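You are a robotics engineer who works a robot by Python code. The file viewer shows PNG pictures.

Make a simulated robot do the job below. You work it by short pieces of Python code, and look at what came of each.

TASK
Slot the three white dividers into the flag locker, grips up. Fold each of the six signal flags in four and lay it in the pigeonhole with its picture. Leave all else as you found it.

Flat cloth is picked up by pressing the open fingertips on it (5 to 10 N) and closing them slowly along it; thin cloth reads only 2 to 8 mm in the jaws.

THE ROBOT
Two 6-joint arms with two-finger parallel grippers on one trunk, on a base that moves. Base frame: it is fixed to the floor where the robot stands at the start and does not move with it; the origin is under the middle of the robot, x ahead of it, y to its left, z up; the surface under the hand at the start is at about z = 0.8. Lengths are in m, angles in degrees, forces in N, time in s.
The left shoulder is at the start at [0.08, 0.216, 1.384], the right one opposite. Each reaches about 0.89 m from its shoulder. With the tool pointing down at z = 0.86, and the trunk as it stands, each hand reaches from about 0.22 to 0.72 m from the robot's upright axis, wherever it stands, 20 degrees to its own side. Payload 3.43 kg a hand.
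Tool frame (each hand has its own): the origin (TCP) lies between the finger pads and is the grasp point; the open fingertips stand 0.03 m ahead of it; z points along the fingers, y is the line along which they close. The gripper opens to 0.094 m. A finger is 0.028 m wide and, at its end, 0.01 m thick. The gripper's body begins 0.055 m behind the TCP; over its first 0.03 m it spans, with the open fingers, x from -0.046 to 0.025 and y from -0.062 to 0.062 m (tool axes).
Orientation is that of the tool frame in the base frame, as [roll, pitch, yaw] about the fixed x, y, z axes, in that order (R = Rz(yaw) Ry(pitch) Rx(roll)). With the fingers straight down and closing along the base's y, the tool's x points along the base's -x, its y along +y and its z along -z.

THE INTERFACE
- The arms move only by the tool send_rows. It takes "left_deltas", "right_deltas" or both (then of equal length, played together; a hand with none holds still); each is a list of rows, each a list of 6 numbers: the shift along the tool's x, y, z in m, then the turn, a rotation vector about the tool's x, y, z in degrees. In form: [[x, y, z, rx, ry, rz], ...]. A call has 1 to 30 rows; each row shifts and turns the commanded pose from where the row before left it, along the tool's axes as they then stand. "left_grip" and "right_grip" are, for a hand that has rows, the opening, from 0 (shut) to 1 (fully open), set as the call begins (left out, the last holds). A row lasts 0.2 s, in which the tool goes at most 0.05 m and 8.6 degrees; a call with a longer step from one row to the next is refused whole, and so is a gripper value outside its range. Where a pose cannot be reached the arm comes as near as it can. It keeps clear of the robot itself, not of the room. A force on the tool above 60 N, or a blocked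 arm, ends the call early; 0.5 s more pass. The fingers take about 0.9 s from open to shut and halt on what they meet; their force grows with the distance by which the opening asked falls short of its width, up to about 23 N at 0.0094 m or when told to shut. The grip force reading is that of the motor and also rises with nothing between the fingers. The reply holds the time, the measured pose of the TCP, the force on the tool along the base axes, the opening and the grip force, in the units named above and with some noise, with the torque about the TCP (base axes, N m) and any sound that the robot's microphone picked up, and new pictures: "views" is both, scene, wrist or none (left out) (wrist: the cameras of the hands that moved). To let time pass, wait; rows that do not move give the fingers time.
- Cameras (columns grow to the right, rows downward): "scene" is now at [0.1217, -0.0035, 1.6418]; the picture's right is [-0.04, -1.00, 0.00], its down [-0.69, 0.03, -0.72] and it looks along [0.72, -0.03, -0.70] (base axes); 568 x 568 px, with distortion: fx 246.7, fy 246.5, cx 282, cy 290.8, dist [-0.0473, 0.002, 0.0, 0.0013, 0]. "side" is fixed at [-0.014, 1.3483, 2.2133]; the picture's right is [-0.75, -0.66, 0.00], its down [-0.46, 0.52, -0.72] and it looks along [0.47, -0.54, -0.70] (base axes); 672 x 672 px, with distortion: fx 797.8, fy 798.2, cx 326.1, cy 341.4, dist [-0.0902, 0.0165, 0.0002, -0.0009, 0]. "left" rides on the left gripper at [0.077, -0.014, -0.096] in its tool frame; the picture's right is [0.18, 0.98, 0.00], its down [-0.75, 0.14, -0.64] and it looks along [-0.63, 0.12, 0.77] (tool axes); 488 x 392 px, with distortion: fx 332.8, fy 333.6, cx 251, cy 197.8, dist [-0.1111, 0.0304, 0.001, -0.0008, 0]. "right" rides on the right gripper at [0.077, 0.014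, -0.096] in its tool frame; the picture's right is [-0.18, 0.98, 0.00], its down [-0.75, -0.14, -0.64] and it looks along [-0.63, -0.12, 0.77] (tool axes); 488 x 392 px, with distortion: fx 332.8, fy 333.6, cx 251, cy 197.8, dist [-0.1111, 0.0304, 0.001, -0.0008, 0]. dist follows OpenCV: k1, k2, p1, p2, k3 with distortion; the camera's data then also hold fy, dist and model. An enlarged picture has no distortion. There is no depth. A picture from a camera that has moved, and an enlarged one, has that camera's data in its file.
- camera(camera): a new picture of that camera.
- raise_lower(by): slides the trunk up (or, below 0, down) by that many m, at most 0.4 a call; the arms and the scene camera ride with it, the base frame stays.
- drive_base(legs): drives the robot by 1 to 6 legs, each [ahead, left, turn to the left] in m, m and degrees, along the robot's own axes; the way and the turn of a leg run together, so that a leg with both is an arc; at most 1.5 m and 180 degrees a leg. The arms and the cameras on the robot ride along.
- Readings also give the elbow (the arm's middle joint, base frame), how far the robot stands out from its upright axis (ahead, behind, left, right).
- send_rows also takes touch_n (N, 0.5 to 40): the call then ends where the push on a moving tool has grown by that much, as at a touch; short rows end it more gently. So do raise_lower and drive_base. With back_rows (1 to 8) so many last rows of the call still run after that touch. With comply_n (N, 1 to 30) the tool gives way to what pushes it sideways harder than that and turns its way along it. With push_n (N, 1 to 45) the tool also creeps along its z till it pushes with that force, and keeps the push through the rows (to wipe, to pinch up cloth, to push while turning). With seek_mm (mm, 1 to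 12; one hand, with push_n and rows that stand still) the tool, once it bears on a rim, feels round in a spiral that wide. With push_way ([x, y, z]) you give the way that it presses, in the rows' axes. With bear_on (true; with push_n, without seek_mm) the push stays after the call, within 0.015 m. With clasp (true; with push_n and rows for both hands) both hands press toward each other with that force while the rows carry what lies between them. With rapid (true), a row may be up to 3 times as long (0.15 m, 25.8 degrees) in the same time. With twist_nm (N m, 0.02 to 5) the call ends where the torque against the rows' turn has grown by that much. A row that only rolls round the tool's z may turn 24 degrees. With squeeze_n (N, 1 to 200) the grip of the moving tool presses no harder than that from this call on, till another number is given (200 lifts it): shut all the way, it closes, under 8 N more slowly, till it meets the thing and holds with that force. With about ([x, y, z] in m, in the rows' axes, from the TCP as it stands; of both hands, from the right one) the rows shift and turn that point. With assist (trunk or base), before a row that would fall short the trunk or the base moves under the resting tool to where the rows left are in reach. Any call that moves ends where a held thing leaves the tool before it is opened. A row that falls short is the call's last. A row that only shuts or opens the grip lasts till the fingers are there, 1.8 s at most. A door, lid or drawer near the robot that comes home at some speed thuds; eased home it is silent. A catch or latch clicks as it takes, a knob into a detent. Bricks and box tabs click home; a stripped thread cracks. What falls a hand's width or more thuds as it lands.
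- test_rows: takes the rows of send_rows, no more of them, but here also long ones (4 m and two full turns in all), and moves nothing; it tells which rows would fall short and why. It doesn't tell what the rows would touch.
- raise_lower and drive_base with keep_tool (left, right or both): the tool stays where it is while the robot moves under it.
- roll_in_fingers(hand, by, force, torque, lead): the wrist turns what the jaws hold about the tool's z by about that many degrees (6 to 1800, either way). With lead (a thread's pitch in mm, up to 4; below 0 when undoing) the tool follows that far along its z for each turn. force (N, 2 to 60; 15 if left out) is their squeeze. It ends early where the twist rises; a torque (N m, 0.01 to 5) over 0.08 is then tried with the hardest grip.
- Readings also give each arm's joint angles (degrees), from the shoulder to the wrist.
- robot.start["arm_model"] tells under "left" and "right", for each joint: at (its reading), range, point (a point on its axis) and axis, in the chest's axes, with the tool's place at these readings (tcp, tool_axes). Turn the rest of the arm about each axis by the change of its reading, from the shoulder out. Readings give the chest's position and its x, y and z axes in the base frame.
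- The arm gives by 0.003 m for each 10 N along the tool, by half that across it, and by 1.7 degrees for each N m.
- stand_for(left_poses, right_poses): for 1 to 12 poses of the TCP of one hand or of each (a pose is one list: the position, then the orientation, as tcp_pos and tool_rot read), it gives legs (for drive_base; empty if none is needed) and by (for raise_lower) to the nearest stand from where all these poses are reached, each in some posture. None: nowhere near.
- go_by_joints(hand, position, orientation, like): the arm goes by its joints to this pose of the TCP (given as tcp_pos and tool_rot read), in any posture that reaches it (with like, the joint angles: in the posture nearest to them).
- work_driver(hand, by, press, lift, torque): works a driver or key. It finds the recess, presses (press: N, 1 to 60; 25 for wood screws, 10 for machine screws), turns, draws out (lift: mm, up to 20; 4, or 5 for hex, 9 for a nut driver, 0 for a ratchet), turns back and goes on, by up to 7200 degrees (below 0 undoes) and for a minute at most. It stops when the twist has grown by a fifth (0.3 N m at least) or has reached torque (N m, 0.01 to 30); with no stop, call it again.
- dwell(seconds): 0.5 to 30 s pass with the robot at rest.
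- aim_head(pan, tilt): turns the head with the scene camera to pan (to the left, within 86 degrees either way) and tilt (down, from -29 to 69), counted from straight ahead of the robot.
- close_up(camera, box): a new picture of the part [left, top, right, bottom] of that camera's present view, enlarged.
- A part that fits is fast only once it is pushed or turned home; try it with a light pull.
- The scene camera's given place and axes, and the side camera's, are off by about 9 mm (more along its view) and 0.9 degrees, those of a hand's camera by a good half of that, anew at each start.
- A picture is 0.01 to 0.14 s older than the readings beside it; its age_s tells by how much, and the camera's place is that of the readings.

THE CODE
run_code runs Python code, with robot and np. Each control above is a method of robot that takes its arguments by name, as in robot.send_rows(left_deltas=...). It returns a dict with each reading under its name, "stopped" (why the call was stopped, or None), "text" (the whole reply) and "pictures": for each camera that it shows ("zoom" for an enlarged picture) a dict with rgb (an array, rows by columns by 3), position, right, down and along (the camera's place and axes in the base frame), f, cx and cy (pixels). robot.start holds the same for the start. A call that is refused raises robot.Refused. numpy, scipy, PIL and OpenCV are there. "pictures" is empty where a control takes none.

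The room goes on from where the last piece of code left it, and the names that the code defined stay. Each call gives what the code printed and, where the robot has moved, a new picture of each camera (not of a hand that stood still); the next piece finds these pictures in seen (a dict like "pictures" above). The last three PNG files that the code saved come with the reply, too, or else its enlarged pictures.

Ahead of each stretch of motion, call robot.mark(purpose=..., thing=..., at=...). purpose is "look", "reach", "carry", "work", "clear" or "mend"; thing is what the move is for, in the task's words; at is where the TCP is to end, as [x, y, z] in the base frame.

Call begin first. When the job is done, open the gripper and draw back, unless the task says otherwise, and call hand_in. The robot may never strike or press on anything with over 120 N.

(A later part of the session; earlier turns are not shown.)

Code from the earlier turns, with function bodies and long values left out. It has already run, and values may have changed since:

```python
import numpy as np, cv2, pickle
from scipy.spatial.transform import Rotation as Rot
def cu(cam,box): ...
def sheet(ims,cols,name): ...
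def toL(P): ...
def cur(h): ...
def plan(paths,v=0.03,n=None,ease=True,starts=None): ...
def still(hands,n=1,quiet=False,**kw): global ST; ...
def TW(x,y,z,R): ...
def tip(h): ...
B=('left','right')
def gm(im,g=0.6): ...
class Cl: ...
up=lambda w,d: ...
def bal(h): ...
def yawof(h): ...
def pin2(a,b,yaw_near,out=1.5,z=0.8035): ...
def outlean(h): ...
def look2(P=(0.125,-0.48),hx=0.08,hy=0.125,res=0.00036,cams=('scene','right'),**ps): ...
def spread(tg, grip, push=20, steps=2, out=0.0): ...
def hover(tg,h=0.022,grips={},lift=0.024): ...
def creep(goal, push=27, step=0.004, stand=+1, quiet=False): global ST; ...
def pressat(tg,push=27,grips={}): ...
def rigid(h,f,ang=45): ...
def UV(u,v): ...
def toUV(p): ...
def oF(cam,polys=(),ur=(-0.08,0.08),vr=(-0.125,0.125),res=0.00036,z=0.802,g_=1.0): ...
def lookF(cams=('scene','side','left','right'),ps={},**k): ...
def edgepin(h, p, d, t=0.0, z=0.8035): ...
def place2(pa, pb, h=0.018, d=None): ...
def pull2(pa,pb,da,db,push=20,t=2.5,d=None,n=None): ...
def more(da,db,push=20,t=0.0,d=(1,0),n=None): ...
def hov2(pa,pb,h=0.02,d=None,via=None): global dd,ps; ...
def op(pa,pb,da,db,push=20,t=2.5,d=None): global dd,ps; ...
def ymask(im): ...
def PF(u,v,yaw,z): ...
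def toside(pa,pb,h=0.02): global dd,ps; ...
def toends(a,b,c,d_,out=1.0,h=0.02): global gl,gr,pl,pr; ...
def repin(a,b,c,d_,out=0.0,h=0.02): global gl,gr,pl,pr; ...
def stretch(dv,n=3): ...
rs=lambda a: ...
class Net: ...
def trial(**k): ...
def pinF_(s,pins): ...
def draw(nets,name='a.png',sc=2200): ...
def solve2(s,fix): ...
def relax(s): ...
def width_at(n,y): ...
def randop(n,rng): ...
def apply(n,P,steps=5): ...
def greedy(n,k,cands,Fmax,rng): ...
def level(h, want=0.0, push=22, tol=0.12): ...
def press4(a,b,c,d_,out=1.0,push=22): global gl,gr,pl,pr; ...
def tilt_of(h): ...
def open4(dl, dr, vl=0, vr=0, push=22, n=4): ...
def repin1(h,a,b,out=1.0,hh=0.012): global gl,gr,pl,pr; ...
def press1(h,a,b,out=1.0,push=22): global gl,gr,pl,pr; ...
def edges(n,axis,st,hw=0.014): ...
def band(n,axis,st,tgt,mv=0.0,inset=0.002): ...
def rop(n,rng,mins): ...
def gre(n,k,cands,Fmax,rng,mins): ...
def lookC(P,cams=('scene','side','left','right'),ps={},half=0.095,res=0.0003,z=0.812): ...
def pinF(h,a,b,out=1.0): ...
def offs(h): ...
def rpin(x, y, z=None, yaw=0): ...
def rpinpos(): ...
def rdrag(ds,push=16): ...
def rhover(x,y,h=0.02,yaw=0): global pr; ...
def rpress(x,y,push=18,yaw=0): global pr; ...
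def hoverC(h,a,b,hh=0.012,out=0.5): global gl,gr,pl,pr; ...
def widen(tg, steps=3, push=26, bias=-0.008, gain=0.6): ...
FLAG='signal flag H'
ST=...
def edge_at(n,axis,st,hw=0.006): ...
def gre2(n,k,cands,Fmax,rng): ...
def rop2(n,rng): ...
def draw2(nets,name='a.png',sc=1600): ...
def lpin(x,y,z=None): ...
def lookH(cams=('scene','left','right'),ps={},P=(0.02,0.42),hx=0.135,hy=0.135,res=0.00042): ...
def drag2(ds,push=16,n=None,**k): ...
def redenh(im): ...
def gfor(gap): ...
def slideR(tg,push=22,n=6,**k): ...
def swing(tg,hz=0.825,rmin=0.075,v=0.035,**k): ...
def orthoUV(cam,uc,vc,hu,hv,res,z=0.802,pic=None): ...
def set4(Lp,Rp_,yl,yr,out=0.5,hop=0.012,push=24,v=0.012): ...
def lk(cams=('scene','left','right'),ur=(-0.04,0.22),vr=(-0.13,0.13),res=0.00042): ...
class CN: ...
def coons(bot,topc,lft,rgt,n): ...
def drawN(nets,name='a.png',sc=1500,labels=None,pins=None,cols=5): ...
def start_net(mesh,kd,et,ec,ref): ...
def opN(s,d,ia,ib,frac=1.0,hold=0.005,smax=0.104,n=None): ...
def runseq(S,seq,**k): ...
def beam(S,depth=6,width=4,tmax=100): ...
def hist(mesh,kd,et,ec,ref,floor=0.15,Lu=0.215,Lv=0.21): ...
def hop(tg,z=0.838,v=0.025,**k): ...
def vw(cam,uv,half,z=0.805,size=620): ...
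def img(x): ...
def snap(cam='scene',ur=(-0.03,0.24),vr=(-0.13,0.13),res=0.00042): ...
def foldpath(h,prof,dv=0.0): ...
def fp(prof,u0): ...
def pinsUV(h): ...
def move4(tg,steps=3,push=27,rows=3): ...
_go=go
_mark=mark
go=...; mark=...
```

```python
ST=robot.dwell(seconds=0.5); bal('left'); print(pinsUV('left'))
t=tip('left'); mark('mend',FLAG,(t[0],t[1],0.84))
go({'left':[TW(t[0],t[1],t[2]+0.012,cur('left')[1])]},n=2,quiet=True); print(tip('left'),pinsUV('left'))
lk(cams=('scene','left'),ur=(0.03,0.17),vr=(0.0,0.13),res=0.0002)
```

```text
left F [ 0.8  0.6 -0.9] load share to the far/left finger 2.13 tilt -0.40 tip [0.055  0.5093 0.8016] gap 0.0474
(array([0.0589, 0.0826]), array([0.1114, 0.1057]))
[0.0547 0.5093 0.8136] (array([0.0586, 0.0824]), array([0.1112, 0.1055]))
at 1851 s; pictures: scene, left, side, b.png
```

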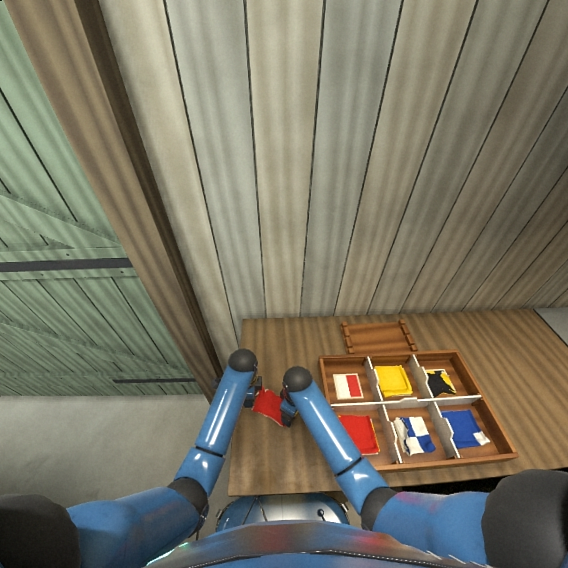

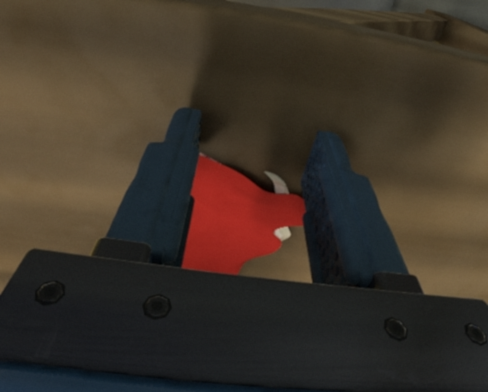

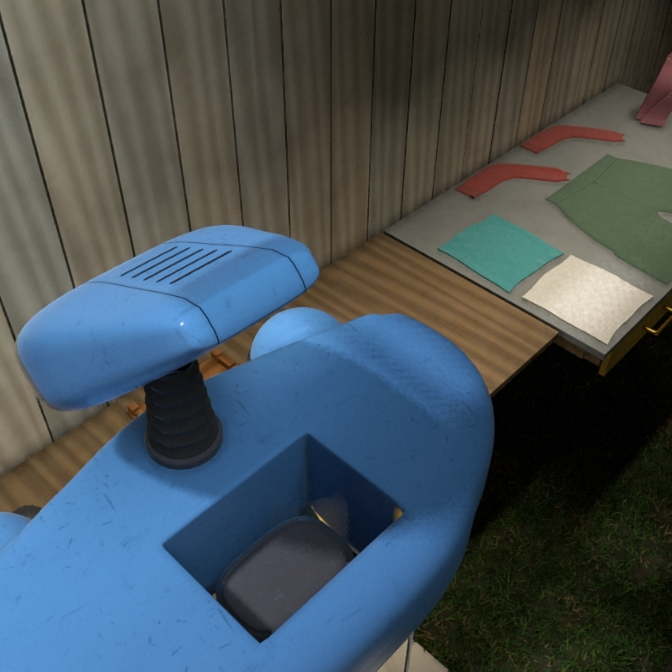

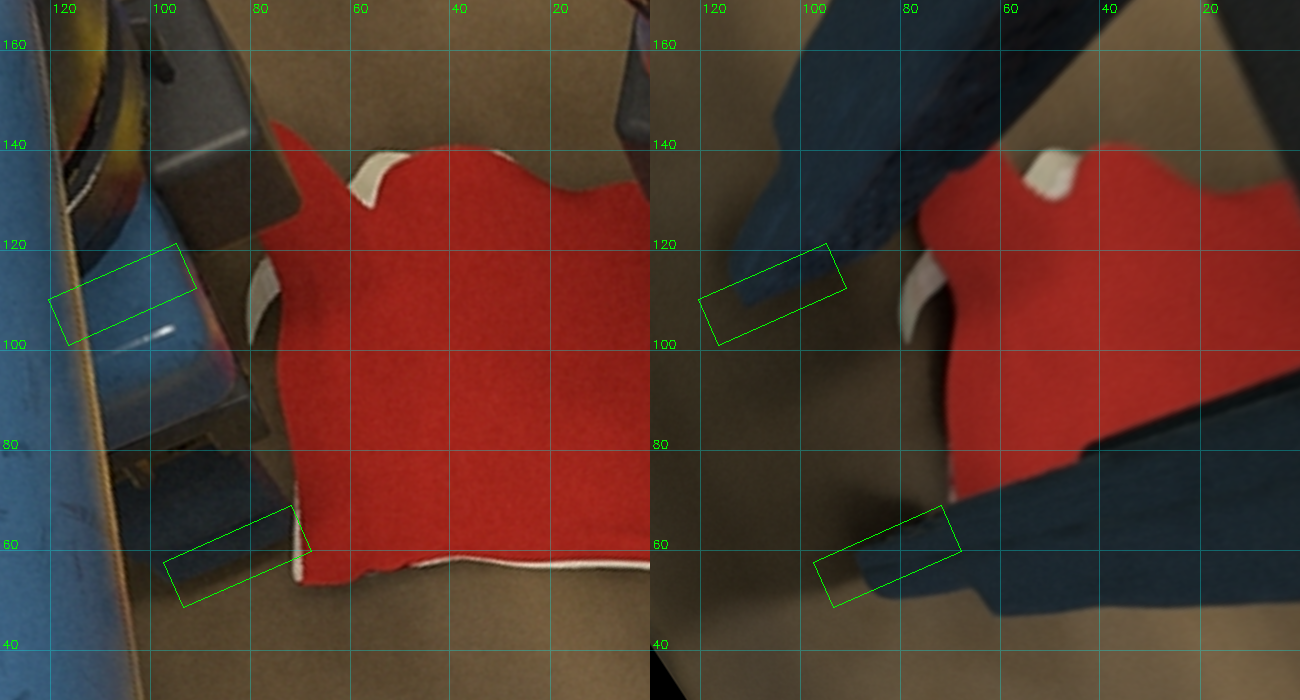

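```python
w0,g0,_=pin2(UV(0.058,0.0745),UV(0.105,0.097),-100,out=3.0,z=0.8065)
w1,g1,_=pin2(UV(0.058,0.0745),UV(0.108,0.0845),-100,out=3.0,z=0.8050)
mark('mend',FLAG,toL(w1[0]))
go({'left':[up(w0,0.005),w0,w1]},v=0.005,quiet=True,left_grip=g1)
still(['left'],n=5,push_n=16,quiet=True); bal('left'); print(pinsUV('left'))
i1=img(cu('left',[200,110,400,270]))
sheet([cv2.resize(gm(i1,0.55),(750,600))],1,'c.png')
lk(cams=('scene','left'),ur=(0.03,0.17),vr=(0.0,0.13),res=0.0002)
```

```text
left F [-0.6  2.3 14.8] load share to the far/left finger -0.85 tilt -0.20 tip [0.0483 0.4967 0.8014] gap 0.0408
(array([0.0596, 0.0748]), array([0.1093, 0.085 ]))
at 1858 s; pictures: scene, left, side, c.png, b.png
```

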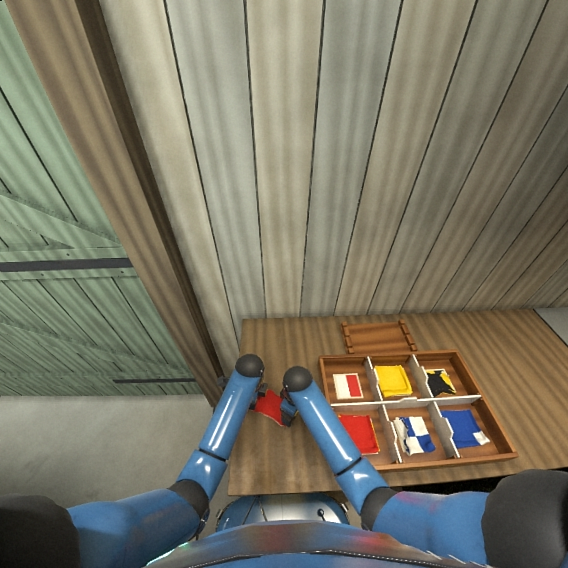

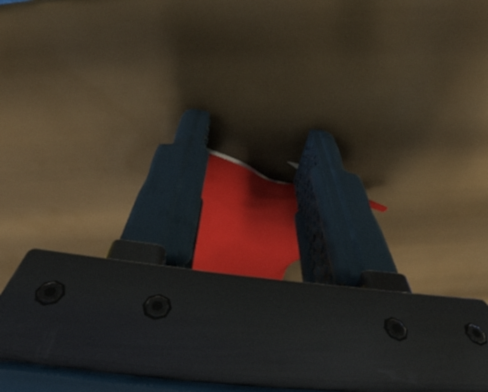

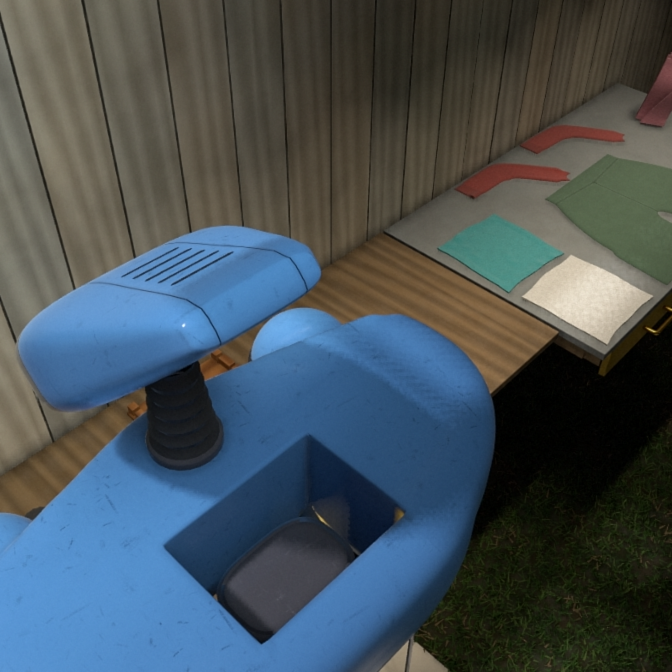

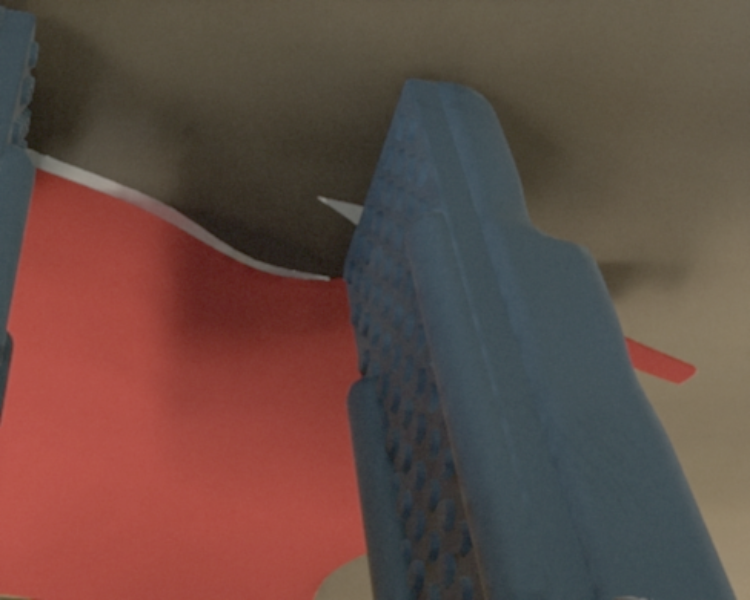

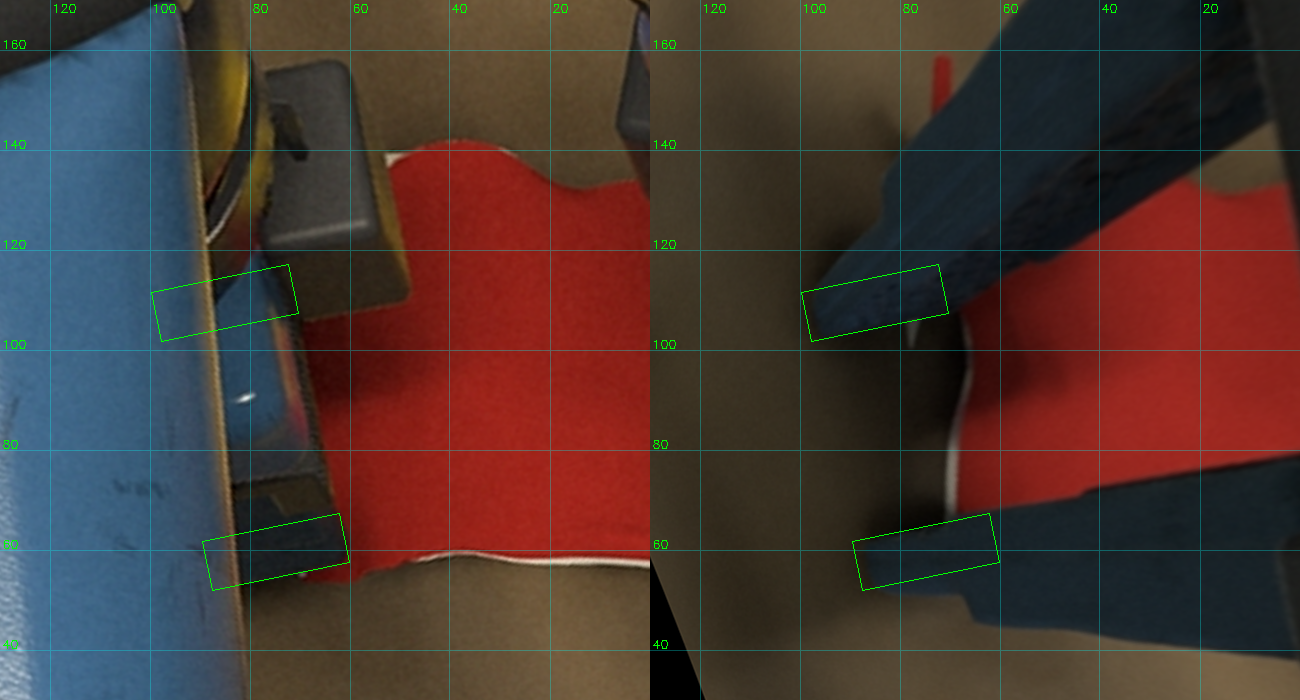

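```python
widen({'left':(0,0,0.001)},steps=1,push=16,bias=0.0)
move4({'left':((0.058,0.077),(0.121,0.098))},steps=2,push=16)
i1=img(cu('left',[200,110,400,270]))
sheet([cv2.resize(gm(i1,0.55),(750,600))],1,'c.png')
lk(cams=('scene','left'),ur=(0.03,0.17),vr=(0.0,0.13),res=0.0002)
```

```text
left F [-0.4 -0.2 13.7] off -0.019 tilt -0.20 [0.0485 0.4967 0.8013] 0.0404
left F [-1.6  0.5 13.7] load share to the far/left finger -0.29 tilt -0.30 tip [0.0568 0.5009 0.8013] gap 0.0556
   pins [[0.0593, 0.0769], [0.1216, 0.0976]]
at 1863 s; pictures: scene, left, side, c.png, b.png
```

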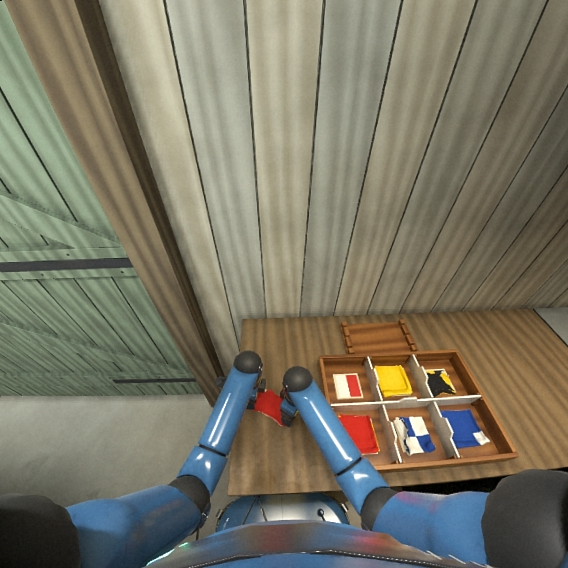

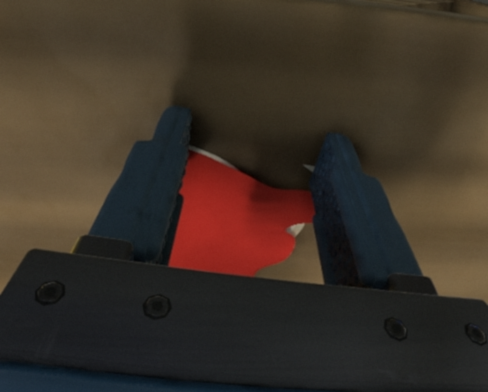

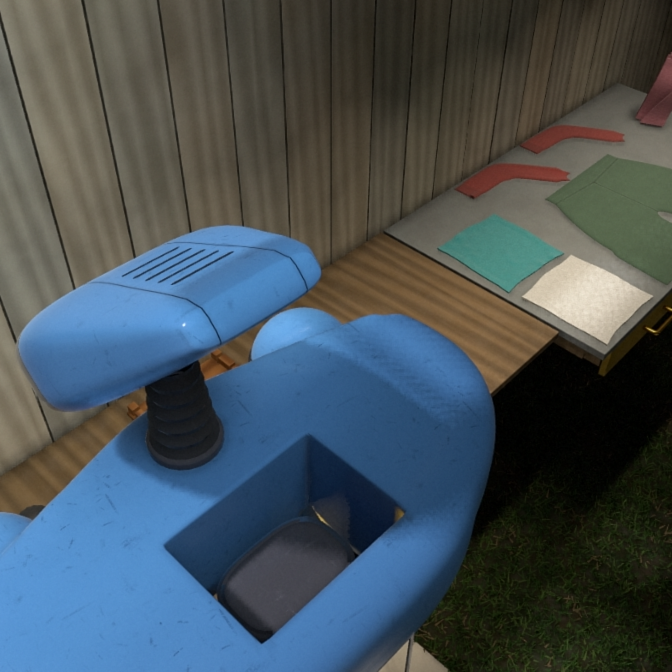

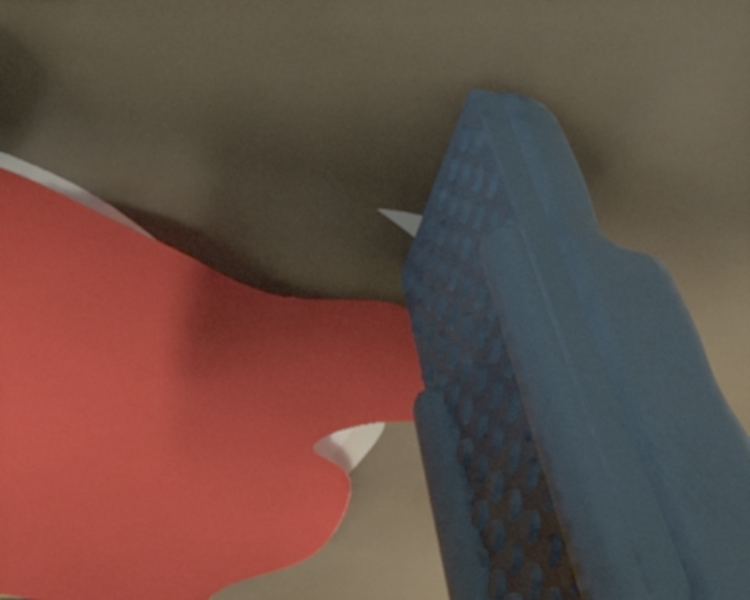

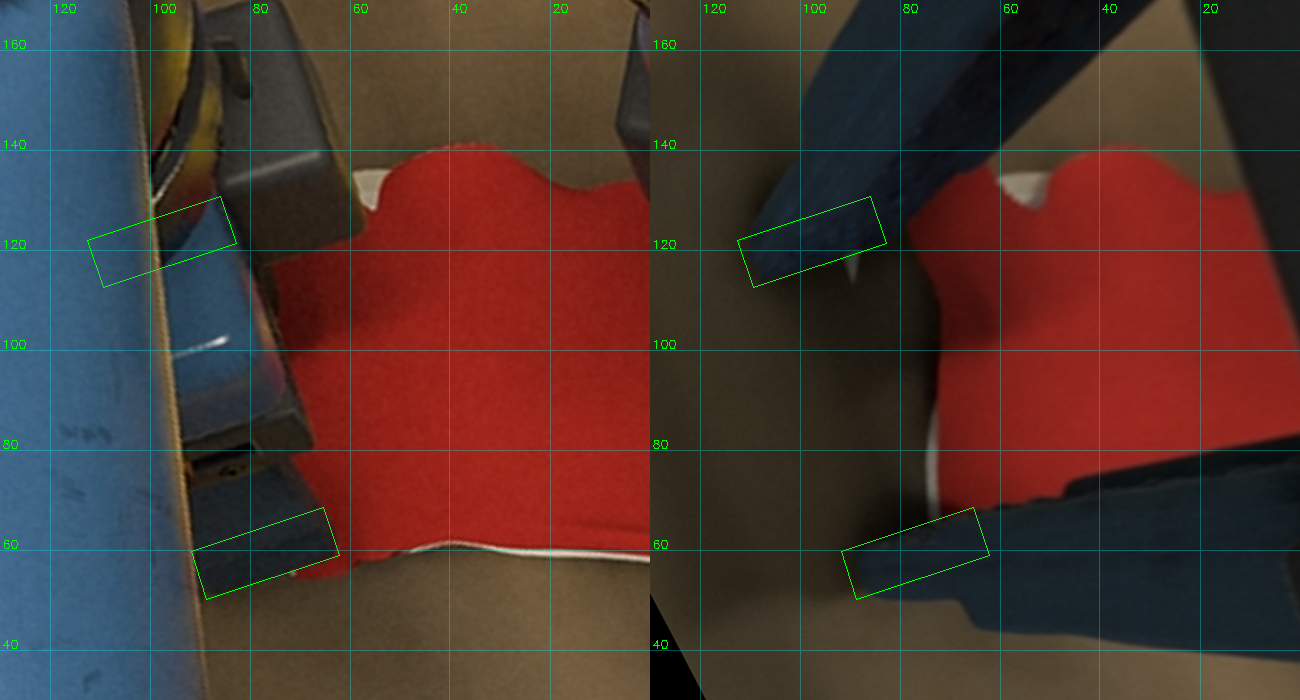

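```python
move4({'left':((0.052,0.077),(0.147,0.100))},steps=3,push=17)
lk(ur=(0.02,0.18),vr=(-0.10,0.12),res=0.00034)
```

```text
left F [-1.1  2.1 18. ] load share to the far/left finger -0.39 tilt -0.20 tip [0.065  0.4987 0.8013] gap 0.0868
   pins [[0.0518, 0.077], [0.1457, 0.1005]]
at 1866 s; pictures: scene, left, side, b.png
```

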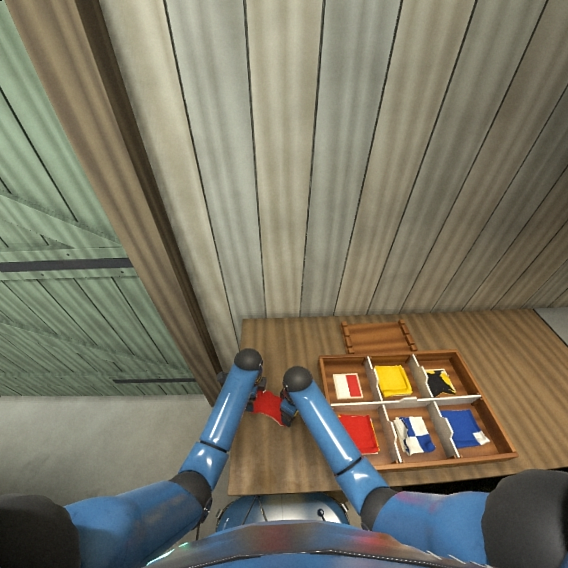

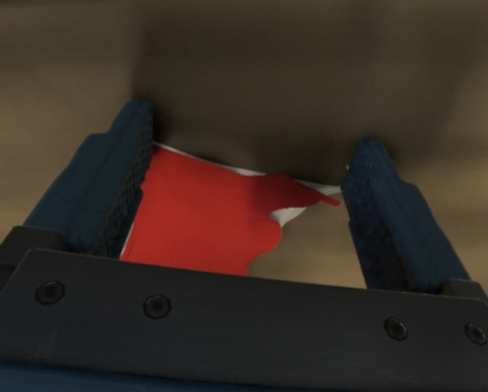

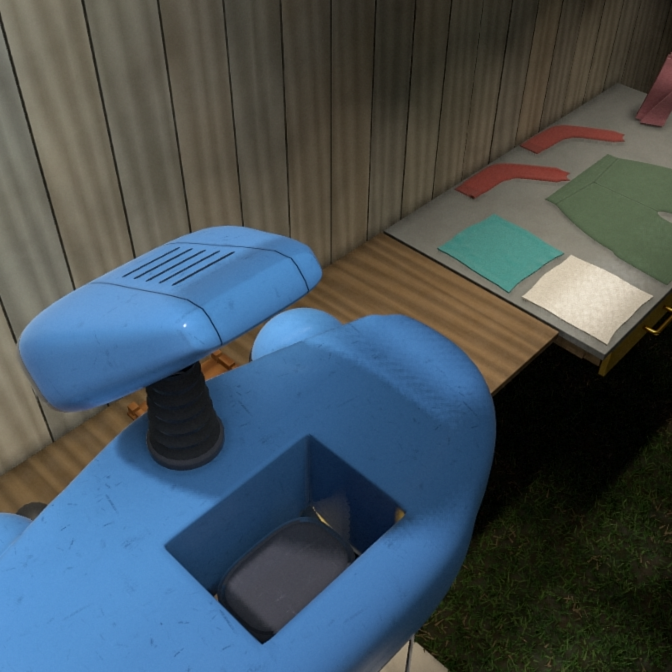

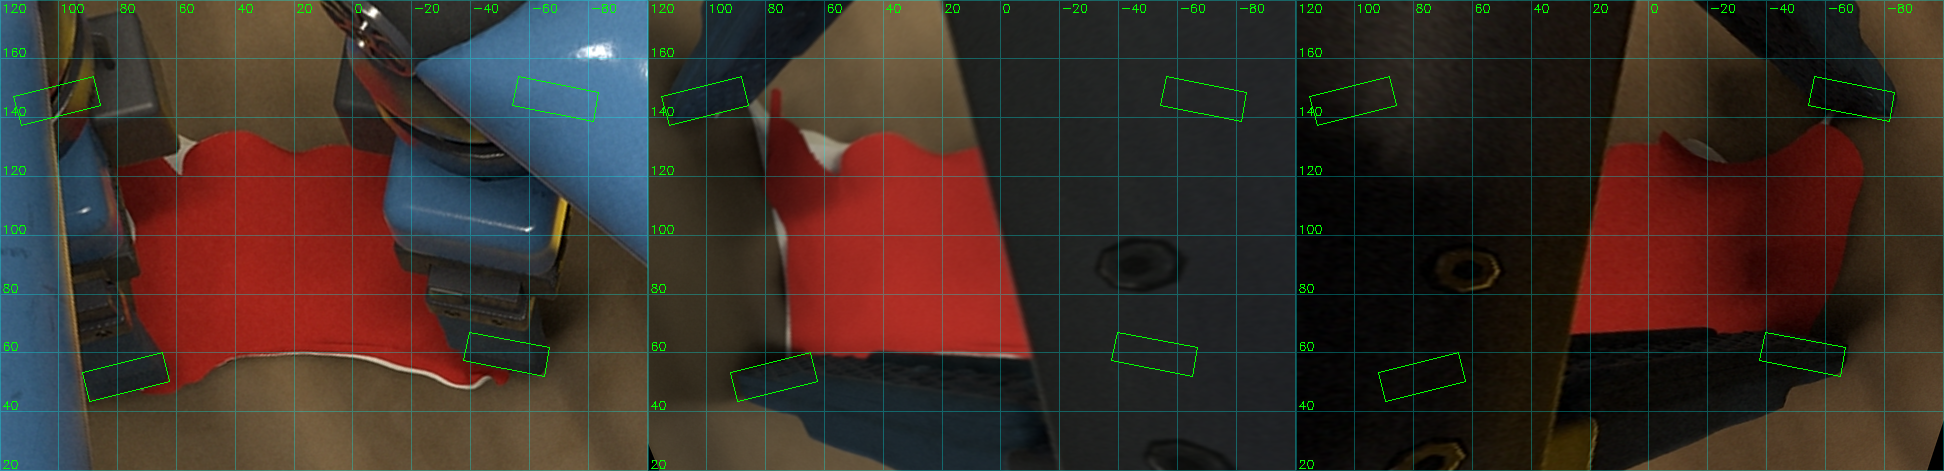

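```python
ws={}
for h,pp_,yn in (('left',((0.046,0.080),(0.131,0.084)),-115),('right',((0.050,-0.056),(0.130,-0.066)),65)):
    w,g,y=pin2(UV(*pp_[0]),UV(*pp_[1]),yn,out=1.5,z=0.830); t=tip(h)
    ws[h]=[TW(t[0],t[1],t[2]+0.022,cur(h)[1]),w]; ws[h+'g']=g
mark('reach',FLAG,toL(ws['left'][-1][0]))
go({h:ws[h] for h in B},v=0.014,quiet=True,left_grip=ws['leftg'],right_grip=ws['rightg'])
print([(tip(h),pinsUV(h)) for h in B])
lk(ur=(0.02,0.18),vr=(-0.10,0.12),res=0.00034)
```

```text
[(array([0.0519, 0.498 , 0.8215]), (array([0.0448, 0.0808]), array([0.1295, 0.0844]))), (array([-0.0072,  0.3629,  0.8174]), (array([ 0.0508, -0.0597]), array([ 0.1306, -0.0699])))]
at 1869 s; pictures: scene, right, left, side, b.png
```

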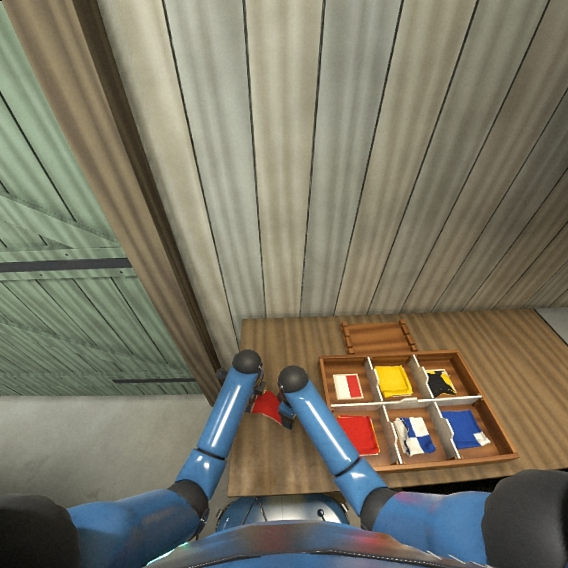

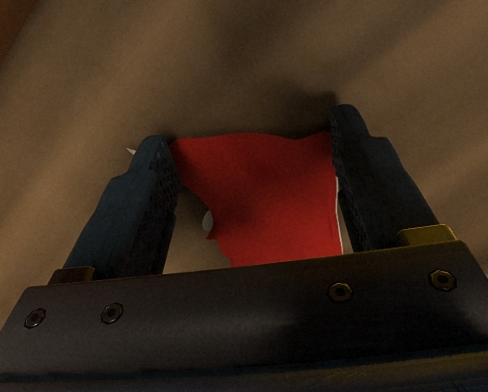

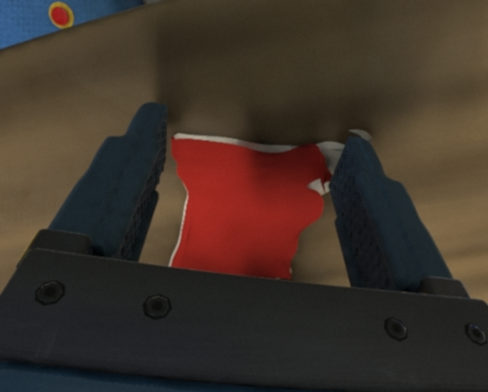

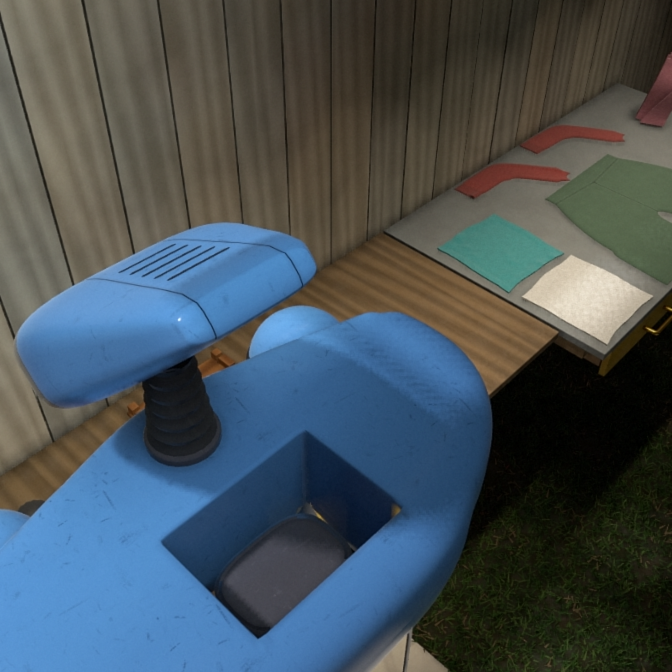

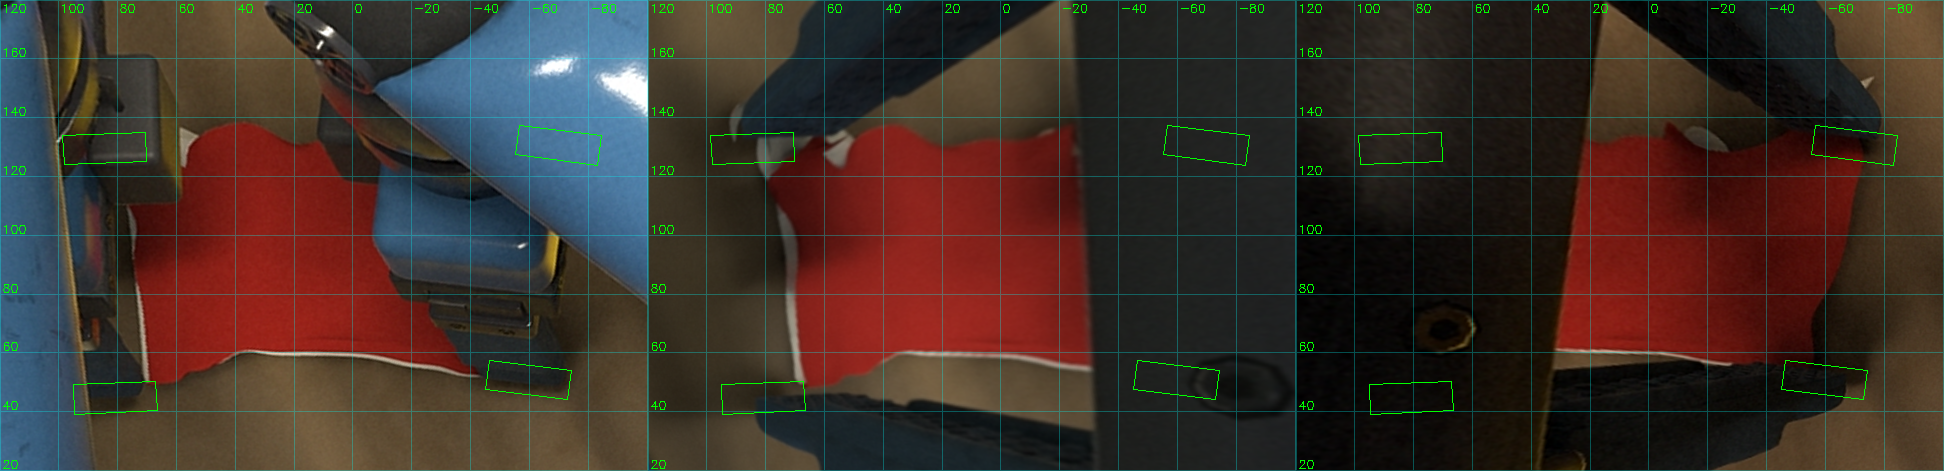

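```python
set4(((0.0525,0.0755),(0.1285,0.080)),((0.055,-0.058),(0.130,-0.065)),-115,65,out=1.8,push=26,hop=0.010,v=0.008)
widen({'left':(0,0,0.001),'right':(0,0,-0.001)},steps=1,push=26,bias=0.0)
move4({'left':((0.047,0.090),(0.134,0.090)),'right':((0.048,-0.076),(0.136,-0.076))},steps=2,push=26)
lk(ur=(0.02,0.18),vr=(-0.12,0.12),res=0.00037)
```

```text
left gap 0.0661 yaw -111.6
right gap 0.0653 yaw 59.7
None [('left', [0.4, 1.1, -1.3]), ('right', [-0.5, -1.1, 1.4])]
left F [ 0.3  5.2 25.8] load share to the far/left finger -0.49 tilt 0.00 tip [0.0533 0.4924 0.8013] gap 0.066
right F [ 1.1 -5.4 27.2] load share to the far/left finger -0.64 tilt 0.10 tip [-0.0036  0.3659  0.8014] gap 0.0648
left F [-0.5  4.5 25.7] off -0.011 tilt 0.00 [0.0534 0.4924 0.8013] 0.066
right F [ 1.7 -2.5 24.2] off -0.008 tilt 0.10 [-0.0037  0.3658  0.8014] 0.065
left F [-2.6 -7.7 25.6] load share to the far/left finger -0.22 tilt -0.10 tip [0.0584 0.5005 0.8011] gap 0.0762
   pins [[0.0489, 0.0877], [0.1351, 0.0875]]
right F [ 5.2  6.4 23.5] load share to the far/left finger -0.40 tilt 0.10 tip [-0.0091  0.3547  0.8013] gap 0.0768
   pins [[0.049, -0.0728], [0.1358, -0.0733]]
at 1875 s; pictures: scene, right, left, side, b.png
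```

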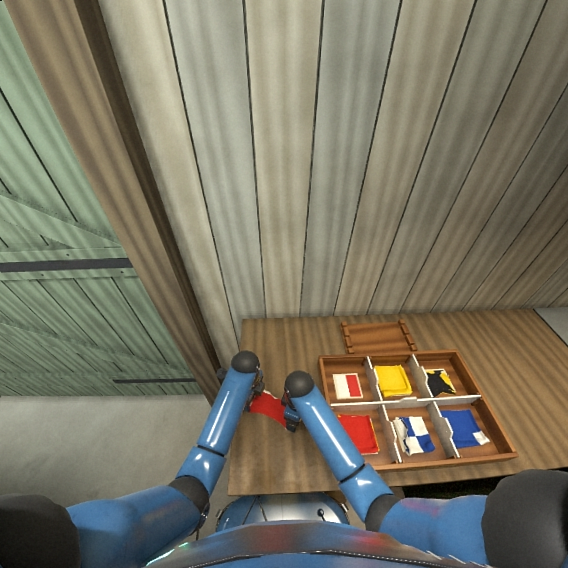

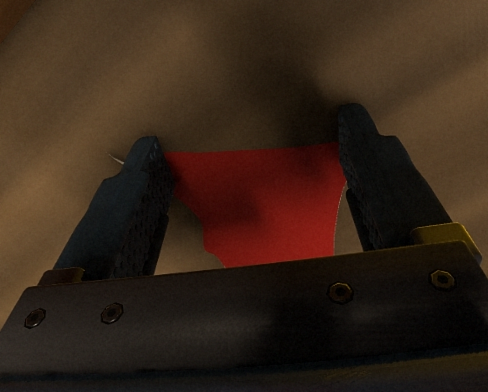

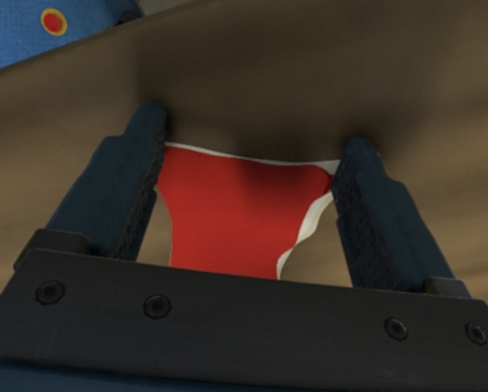

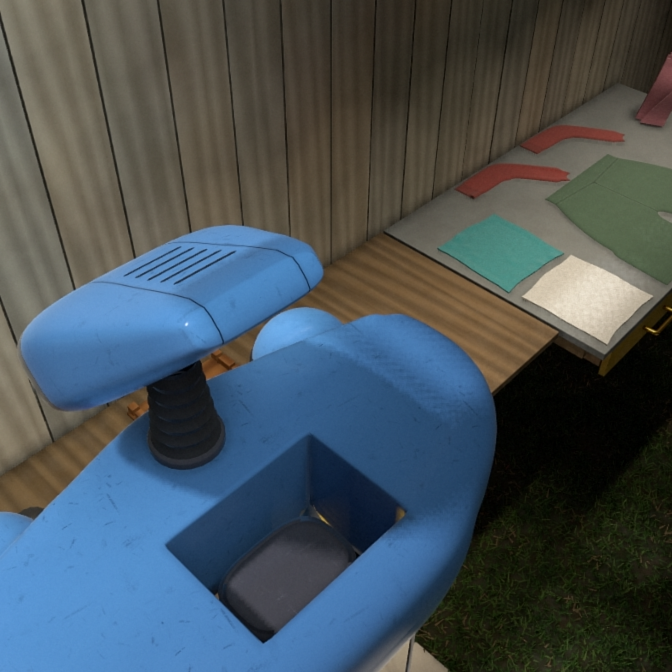

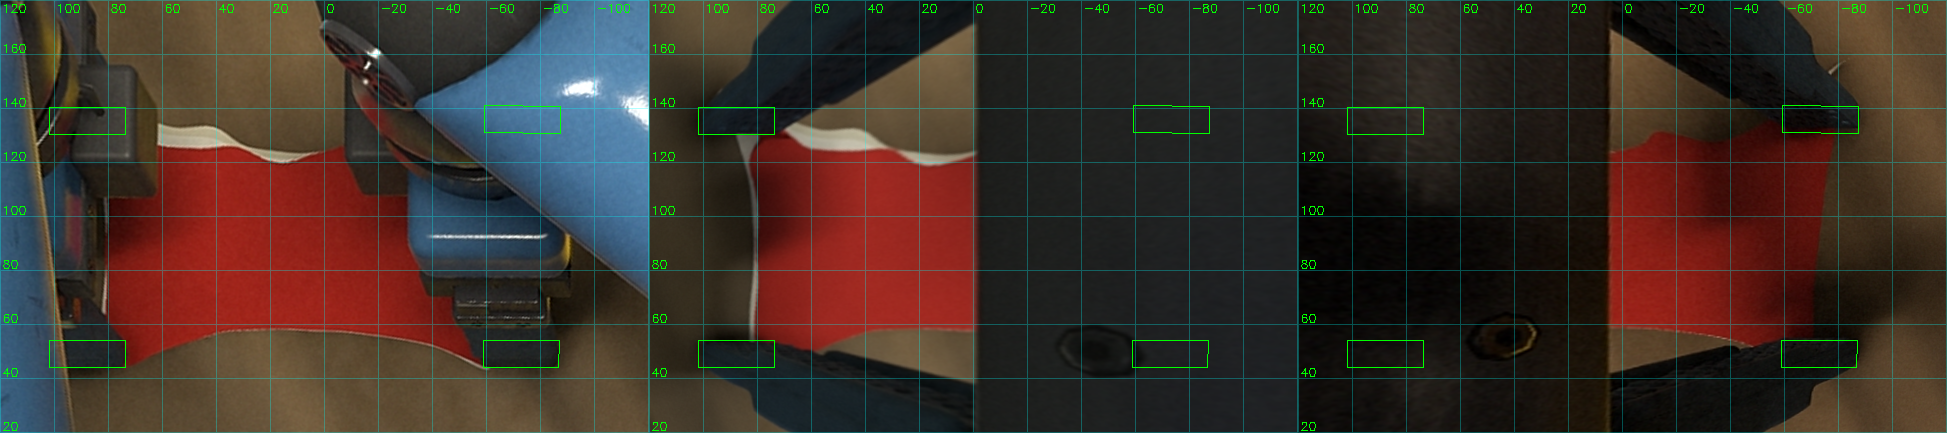

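```python
move4({'left':((0.043,0.110),(0.143,0.110)),'right':((0.043,-0.096),(0.143,-0.096))},steps=3,push=28)
lk(ur=(0.02,0.18),vr=(-0.12,0.12),res=0.00037)
```

```text
left F [ -4.8 -10.4  27.5] load share to the far/left finger -0.00 tilt -0.10 tip [0.0677 0.5187 0.8009] gap 0.0882
   pins [[0.0436, 0.1084], [0.1418, 0.1076]]
right F [ 7.7 11.7 26.7] load share to the far/left finger -0.14 tilt 0.10 tip [-0.0171  0.3346  0.801 ] gap 0.0882
   pins [[0.0446, -0.0949], [0.1428, -0.0944]]
at 1878 s; pictures: scene, right, left, side, b.png
```

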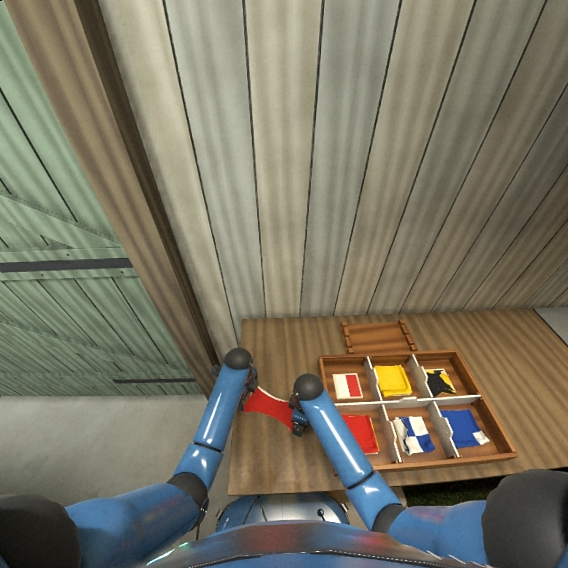

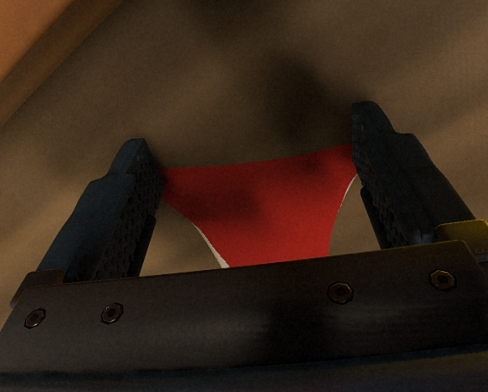

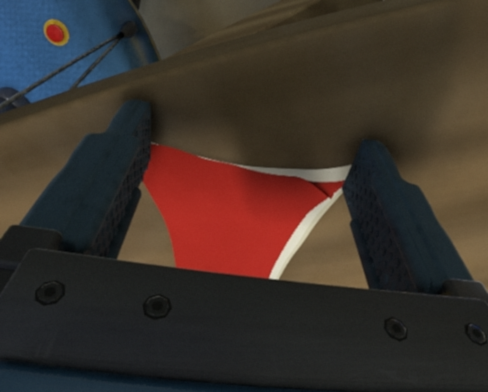

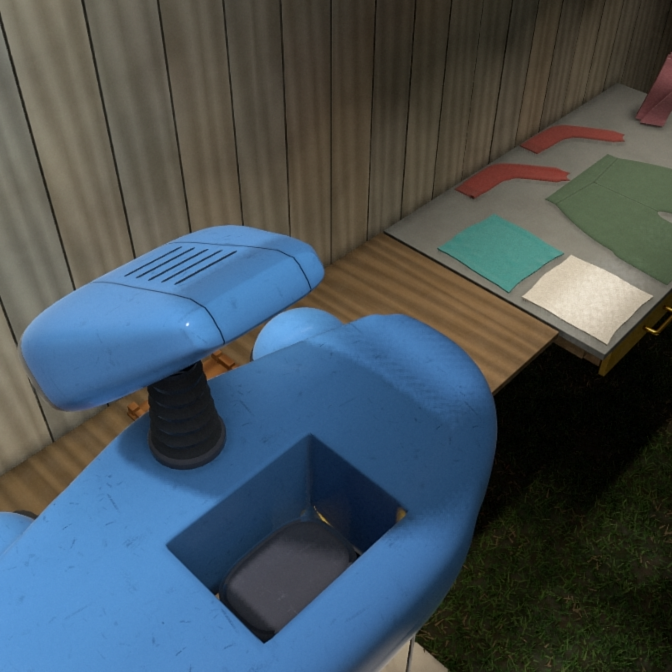

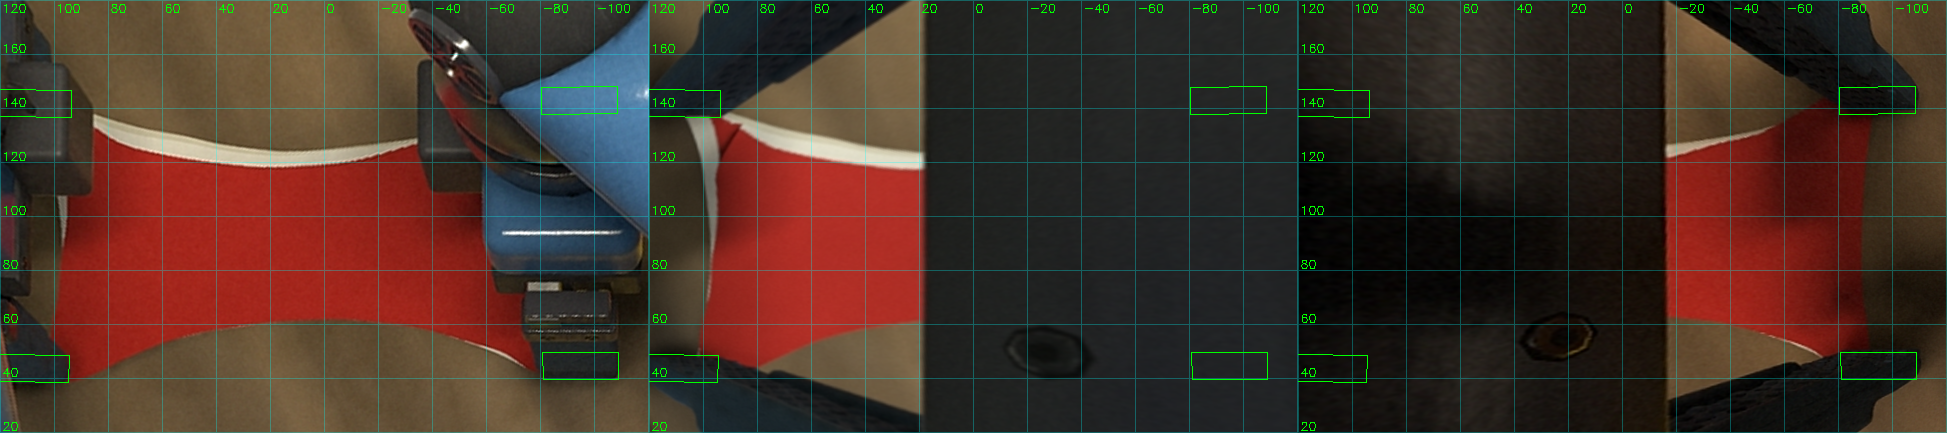

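```python
move4({'left':((0.0436,0.1165),(0.1418,0.114)),'right':((0.0446,-0.103),(0.1428,-0.101))},steps=1,push=30,rows=4)
lk(ur=(0.02,0.18),vr=(-0.12,0.12),res=0.00037)
```

```text
left F [ -7.5 -13.4  28.2] load share to the far/left finger 0.01 tilt -0.10 tip [0.0709 0.5249 0.8009] gap 0.0884
   pins [[0.0439, 0.1161], [0.1423, 0.1139]]
right F [ 8.7 14.4 29.5] load share to the far/left finger -0.27 tilt 0.10 tip [-0.0193  0.3293  0.8009] gap 0.0882
   pins [[0.0448, -0.1012], [0.143, -0.0996]]
at 1879 s; pictures: scene, right, left, side, b.png
```

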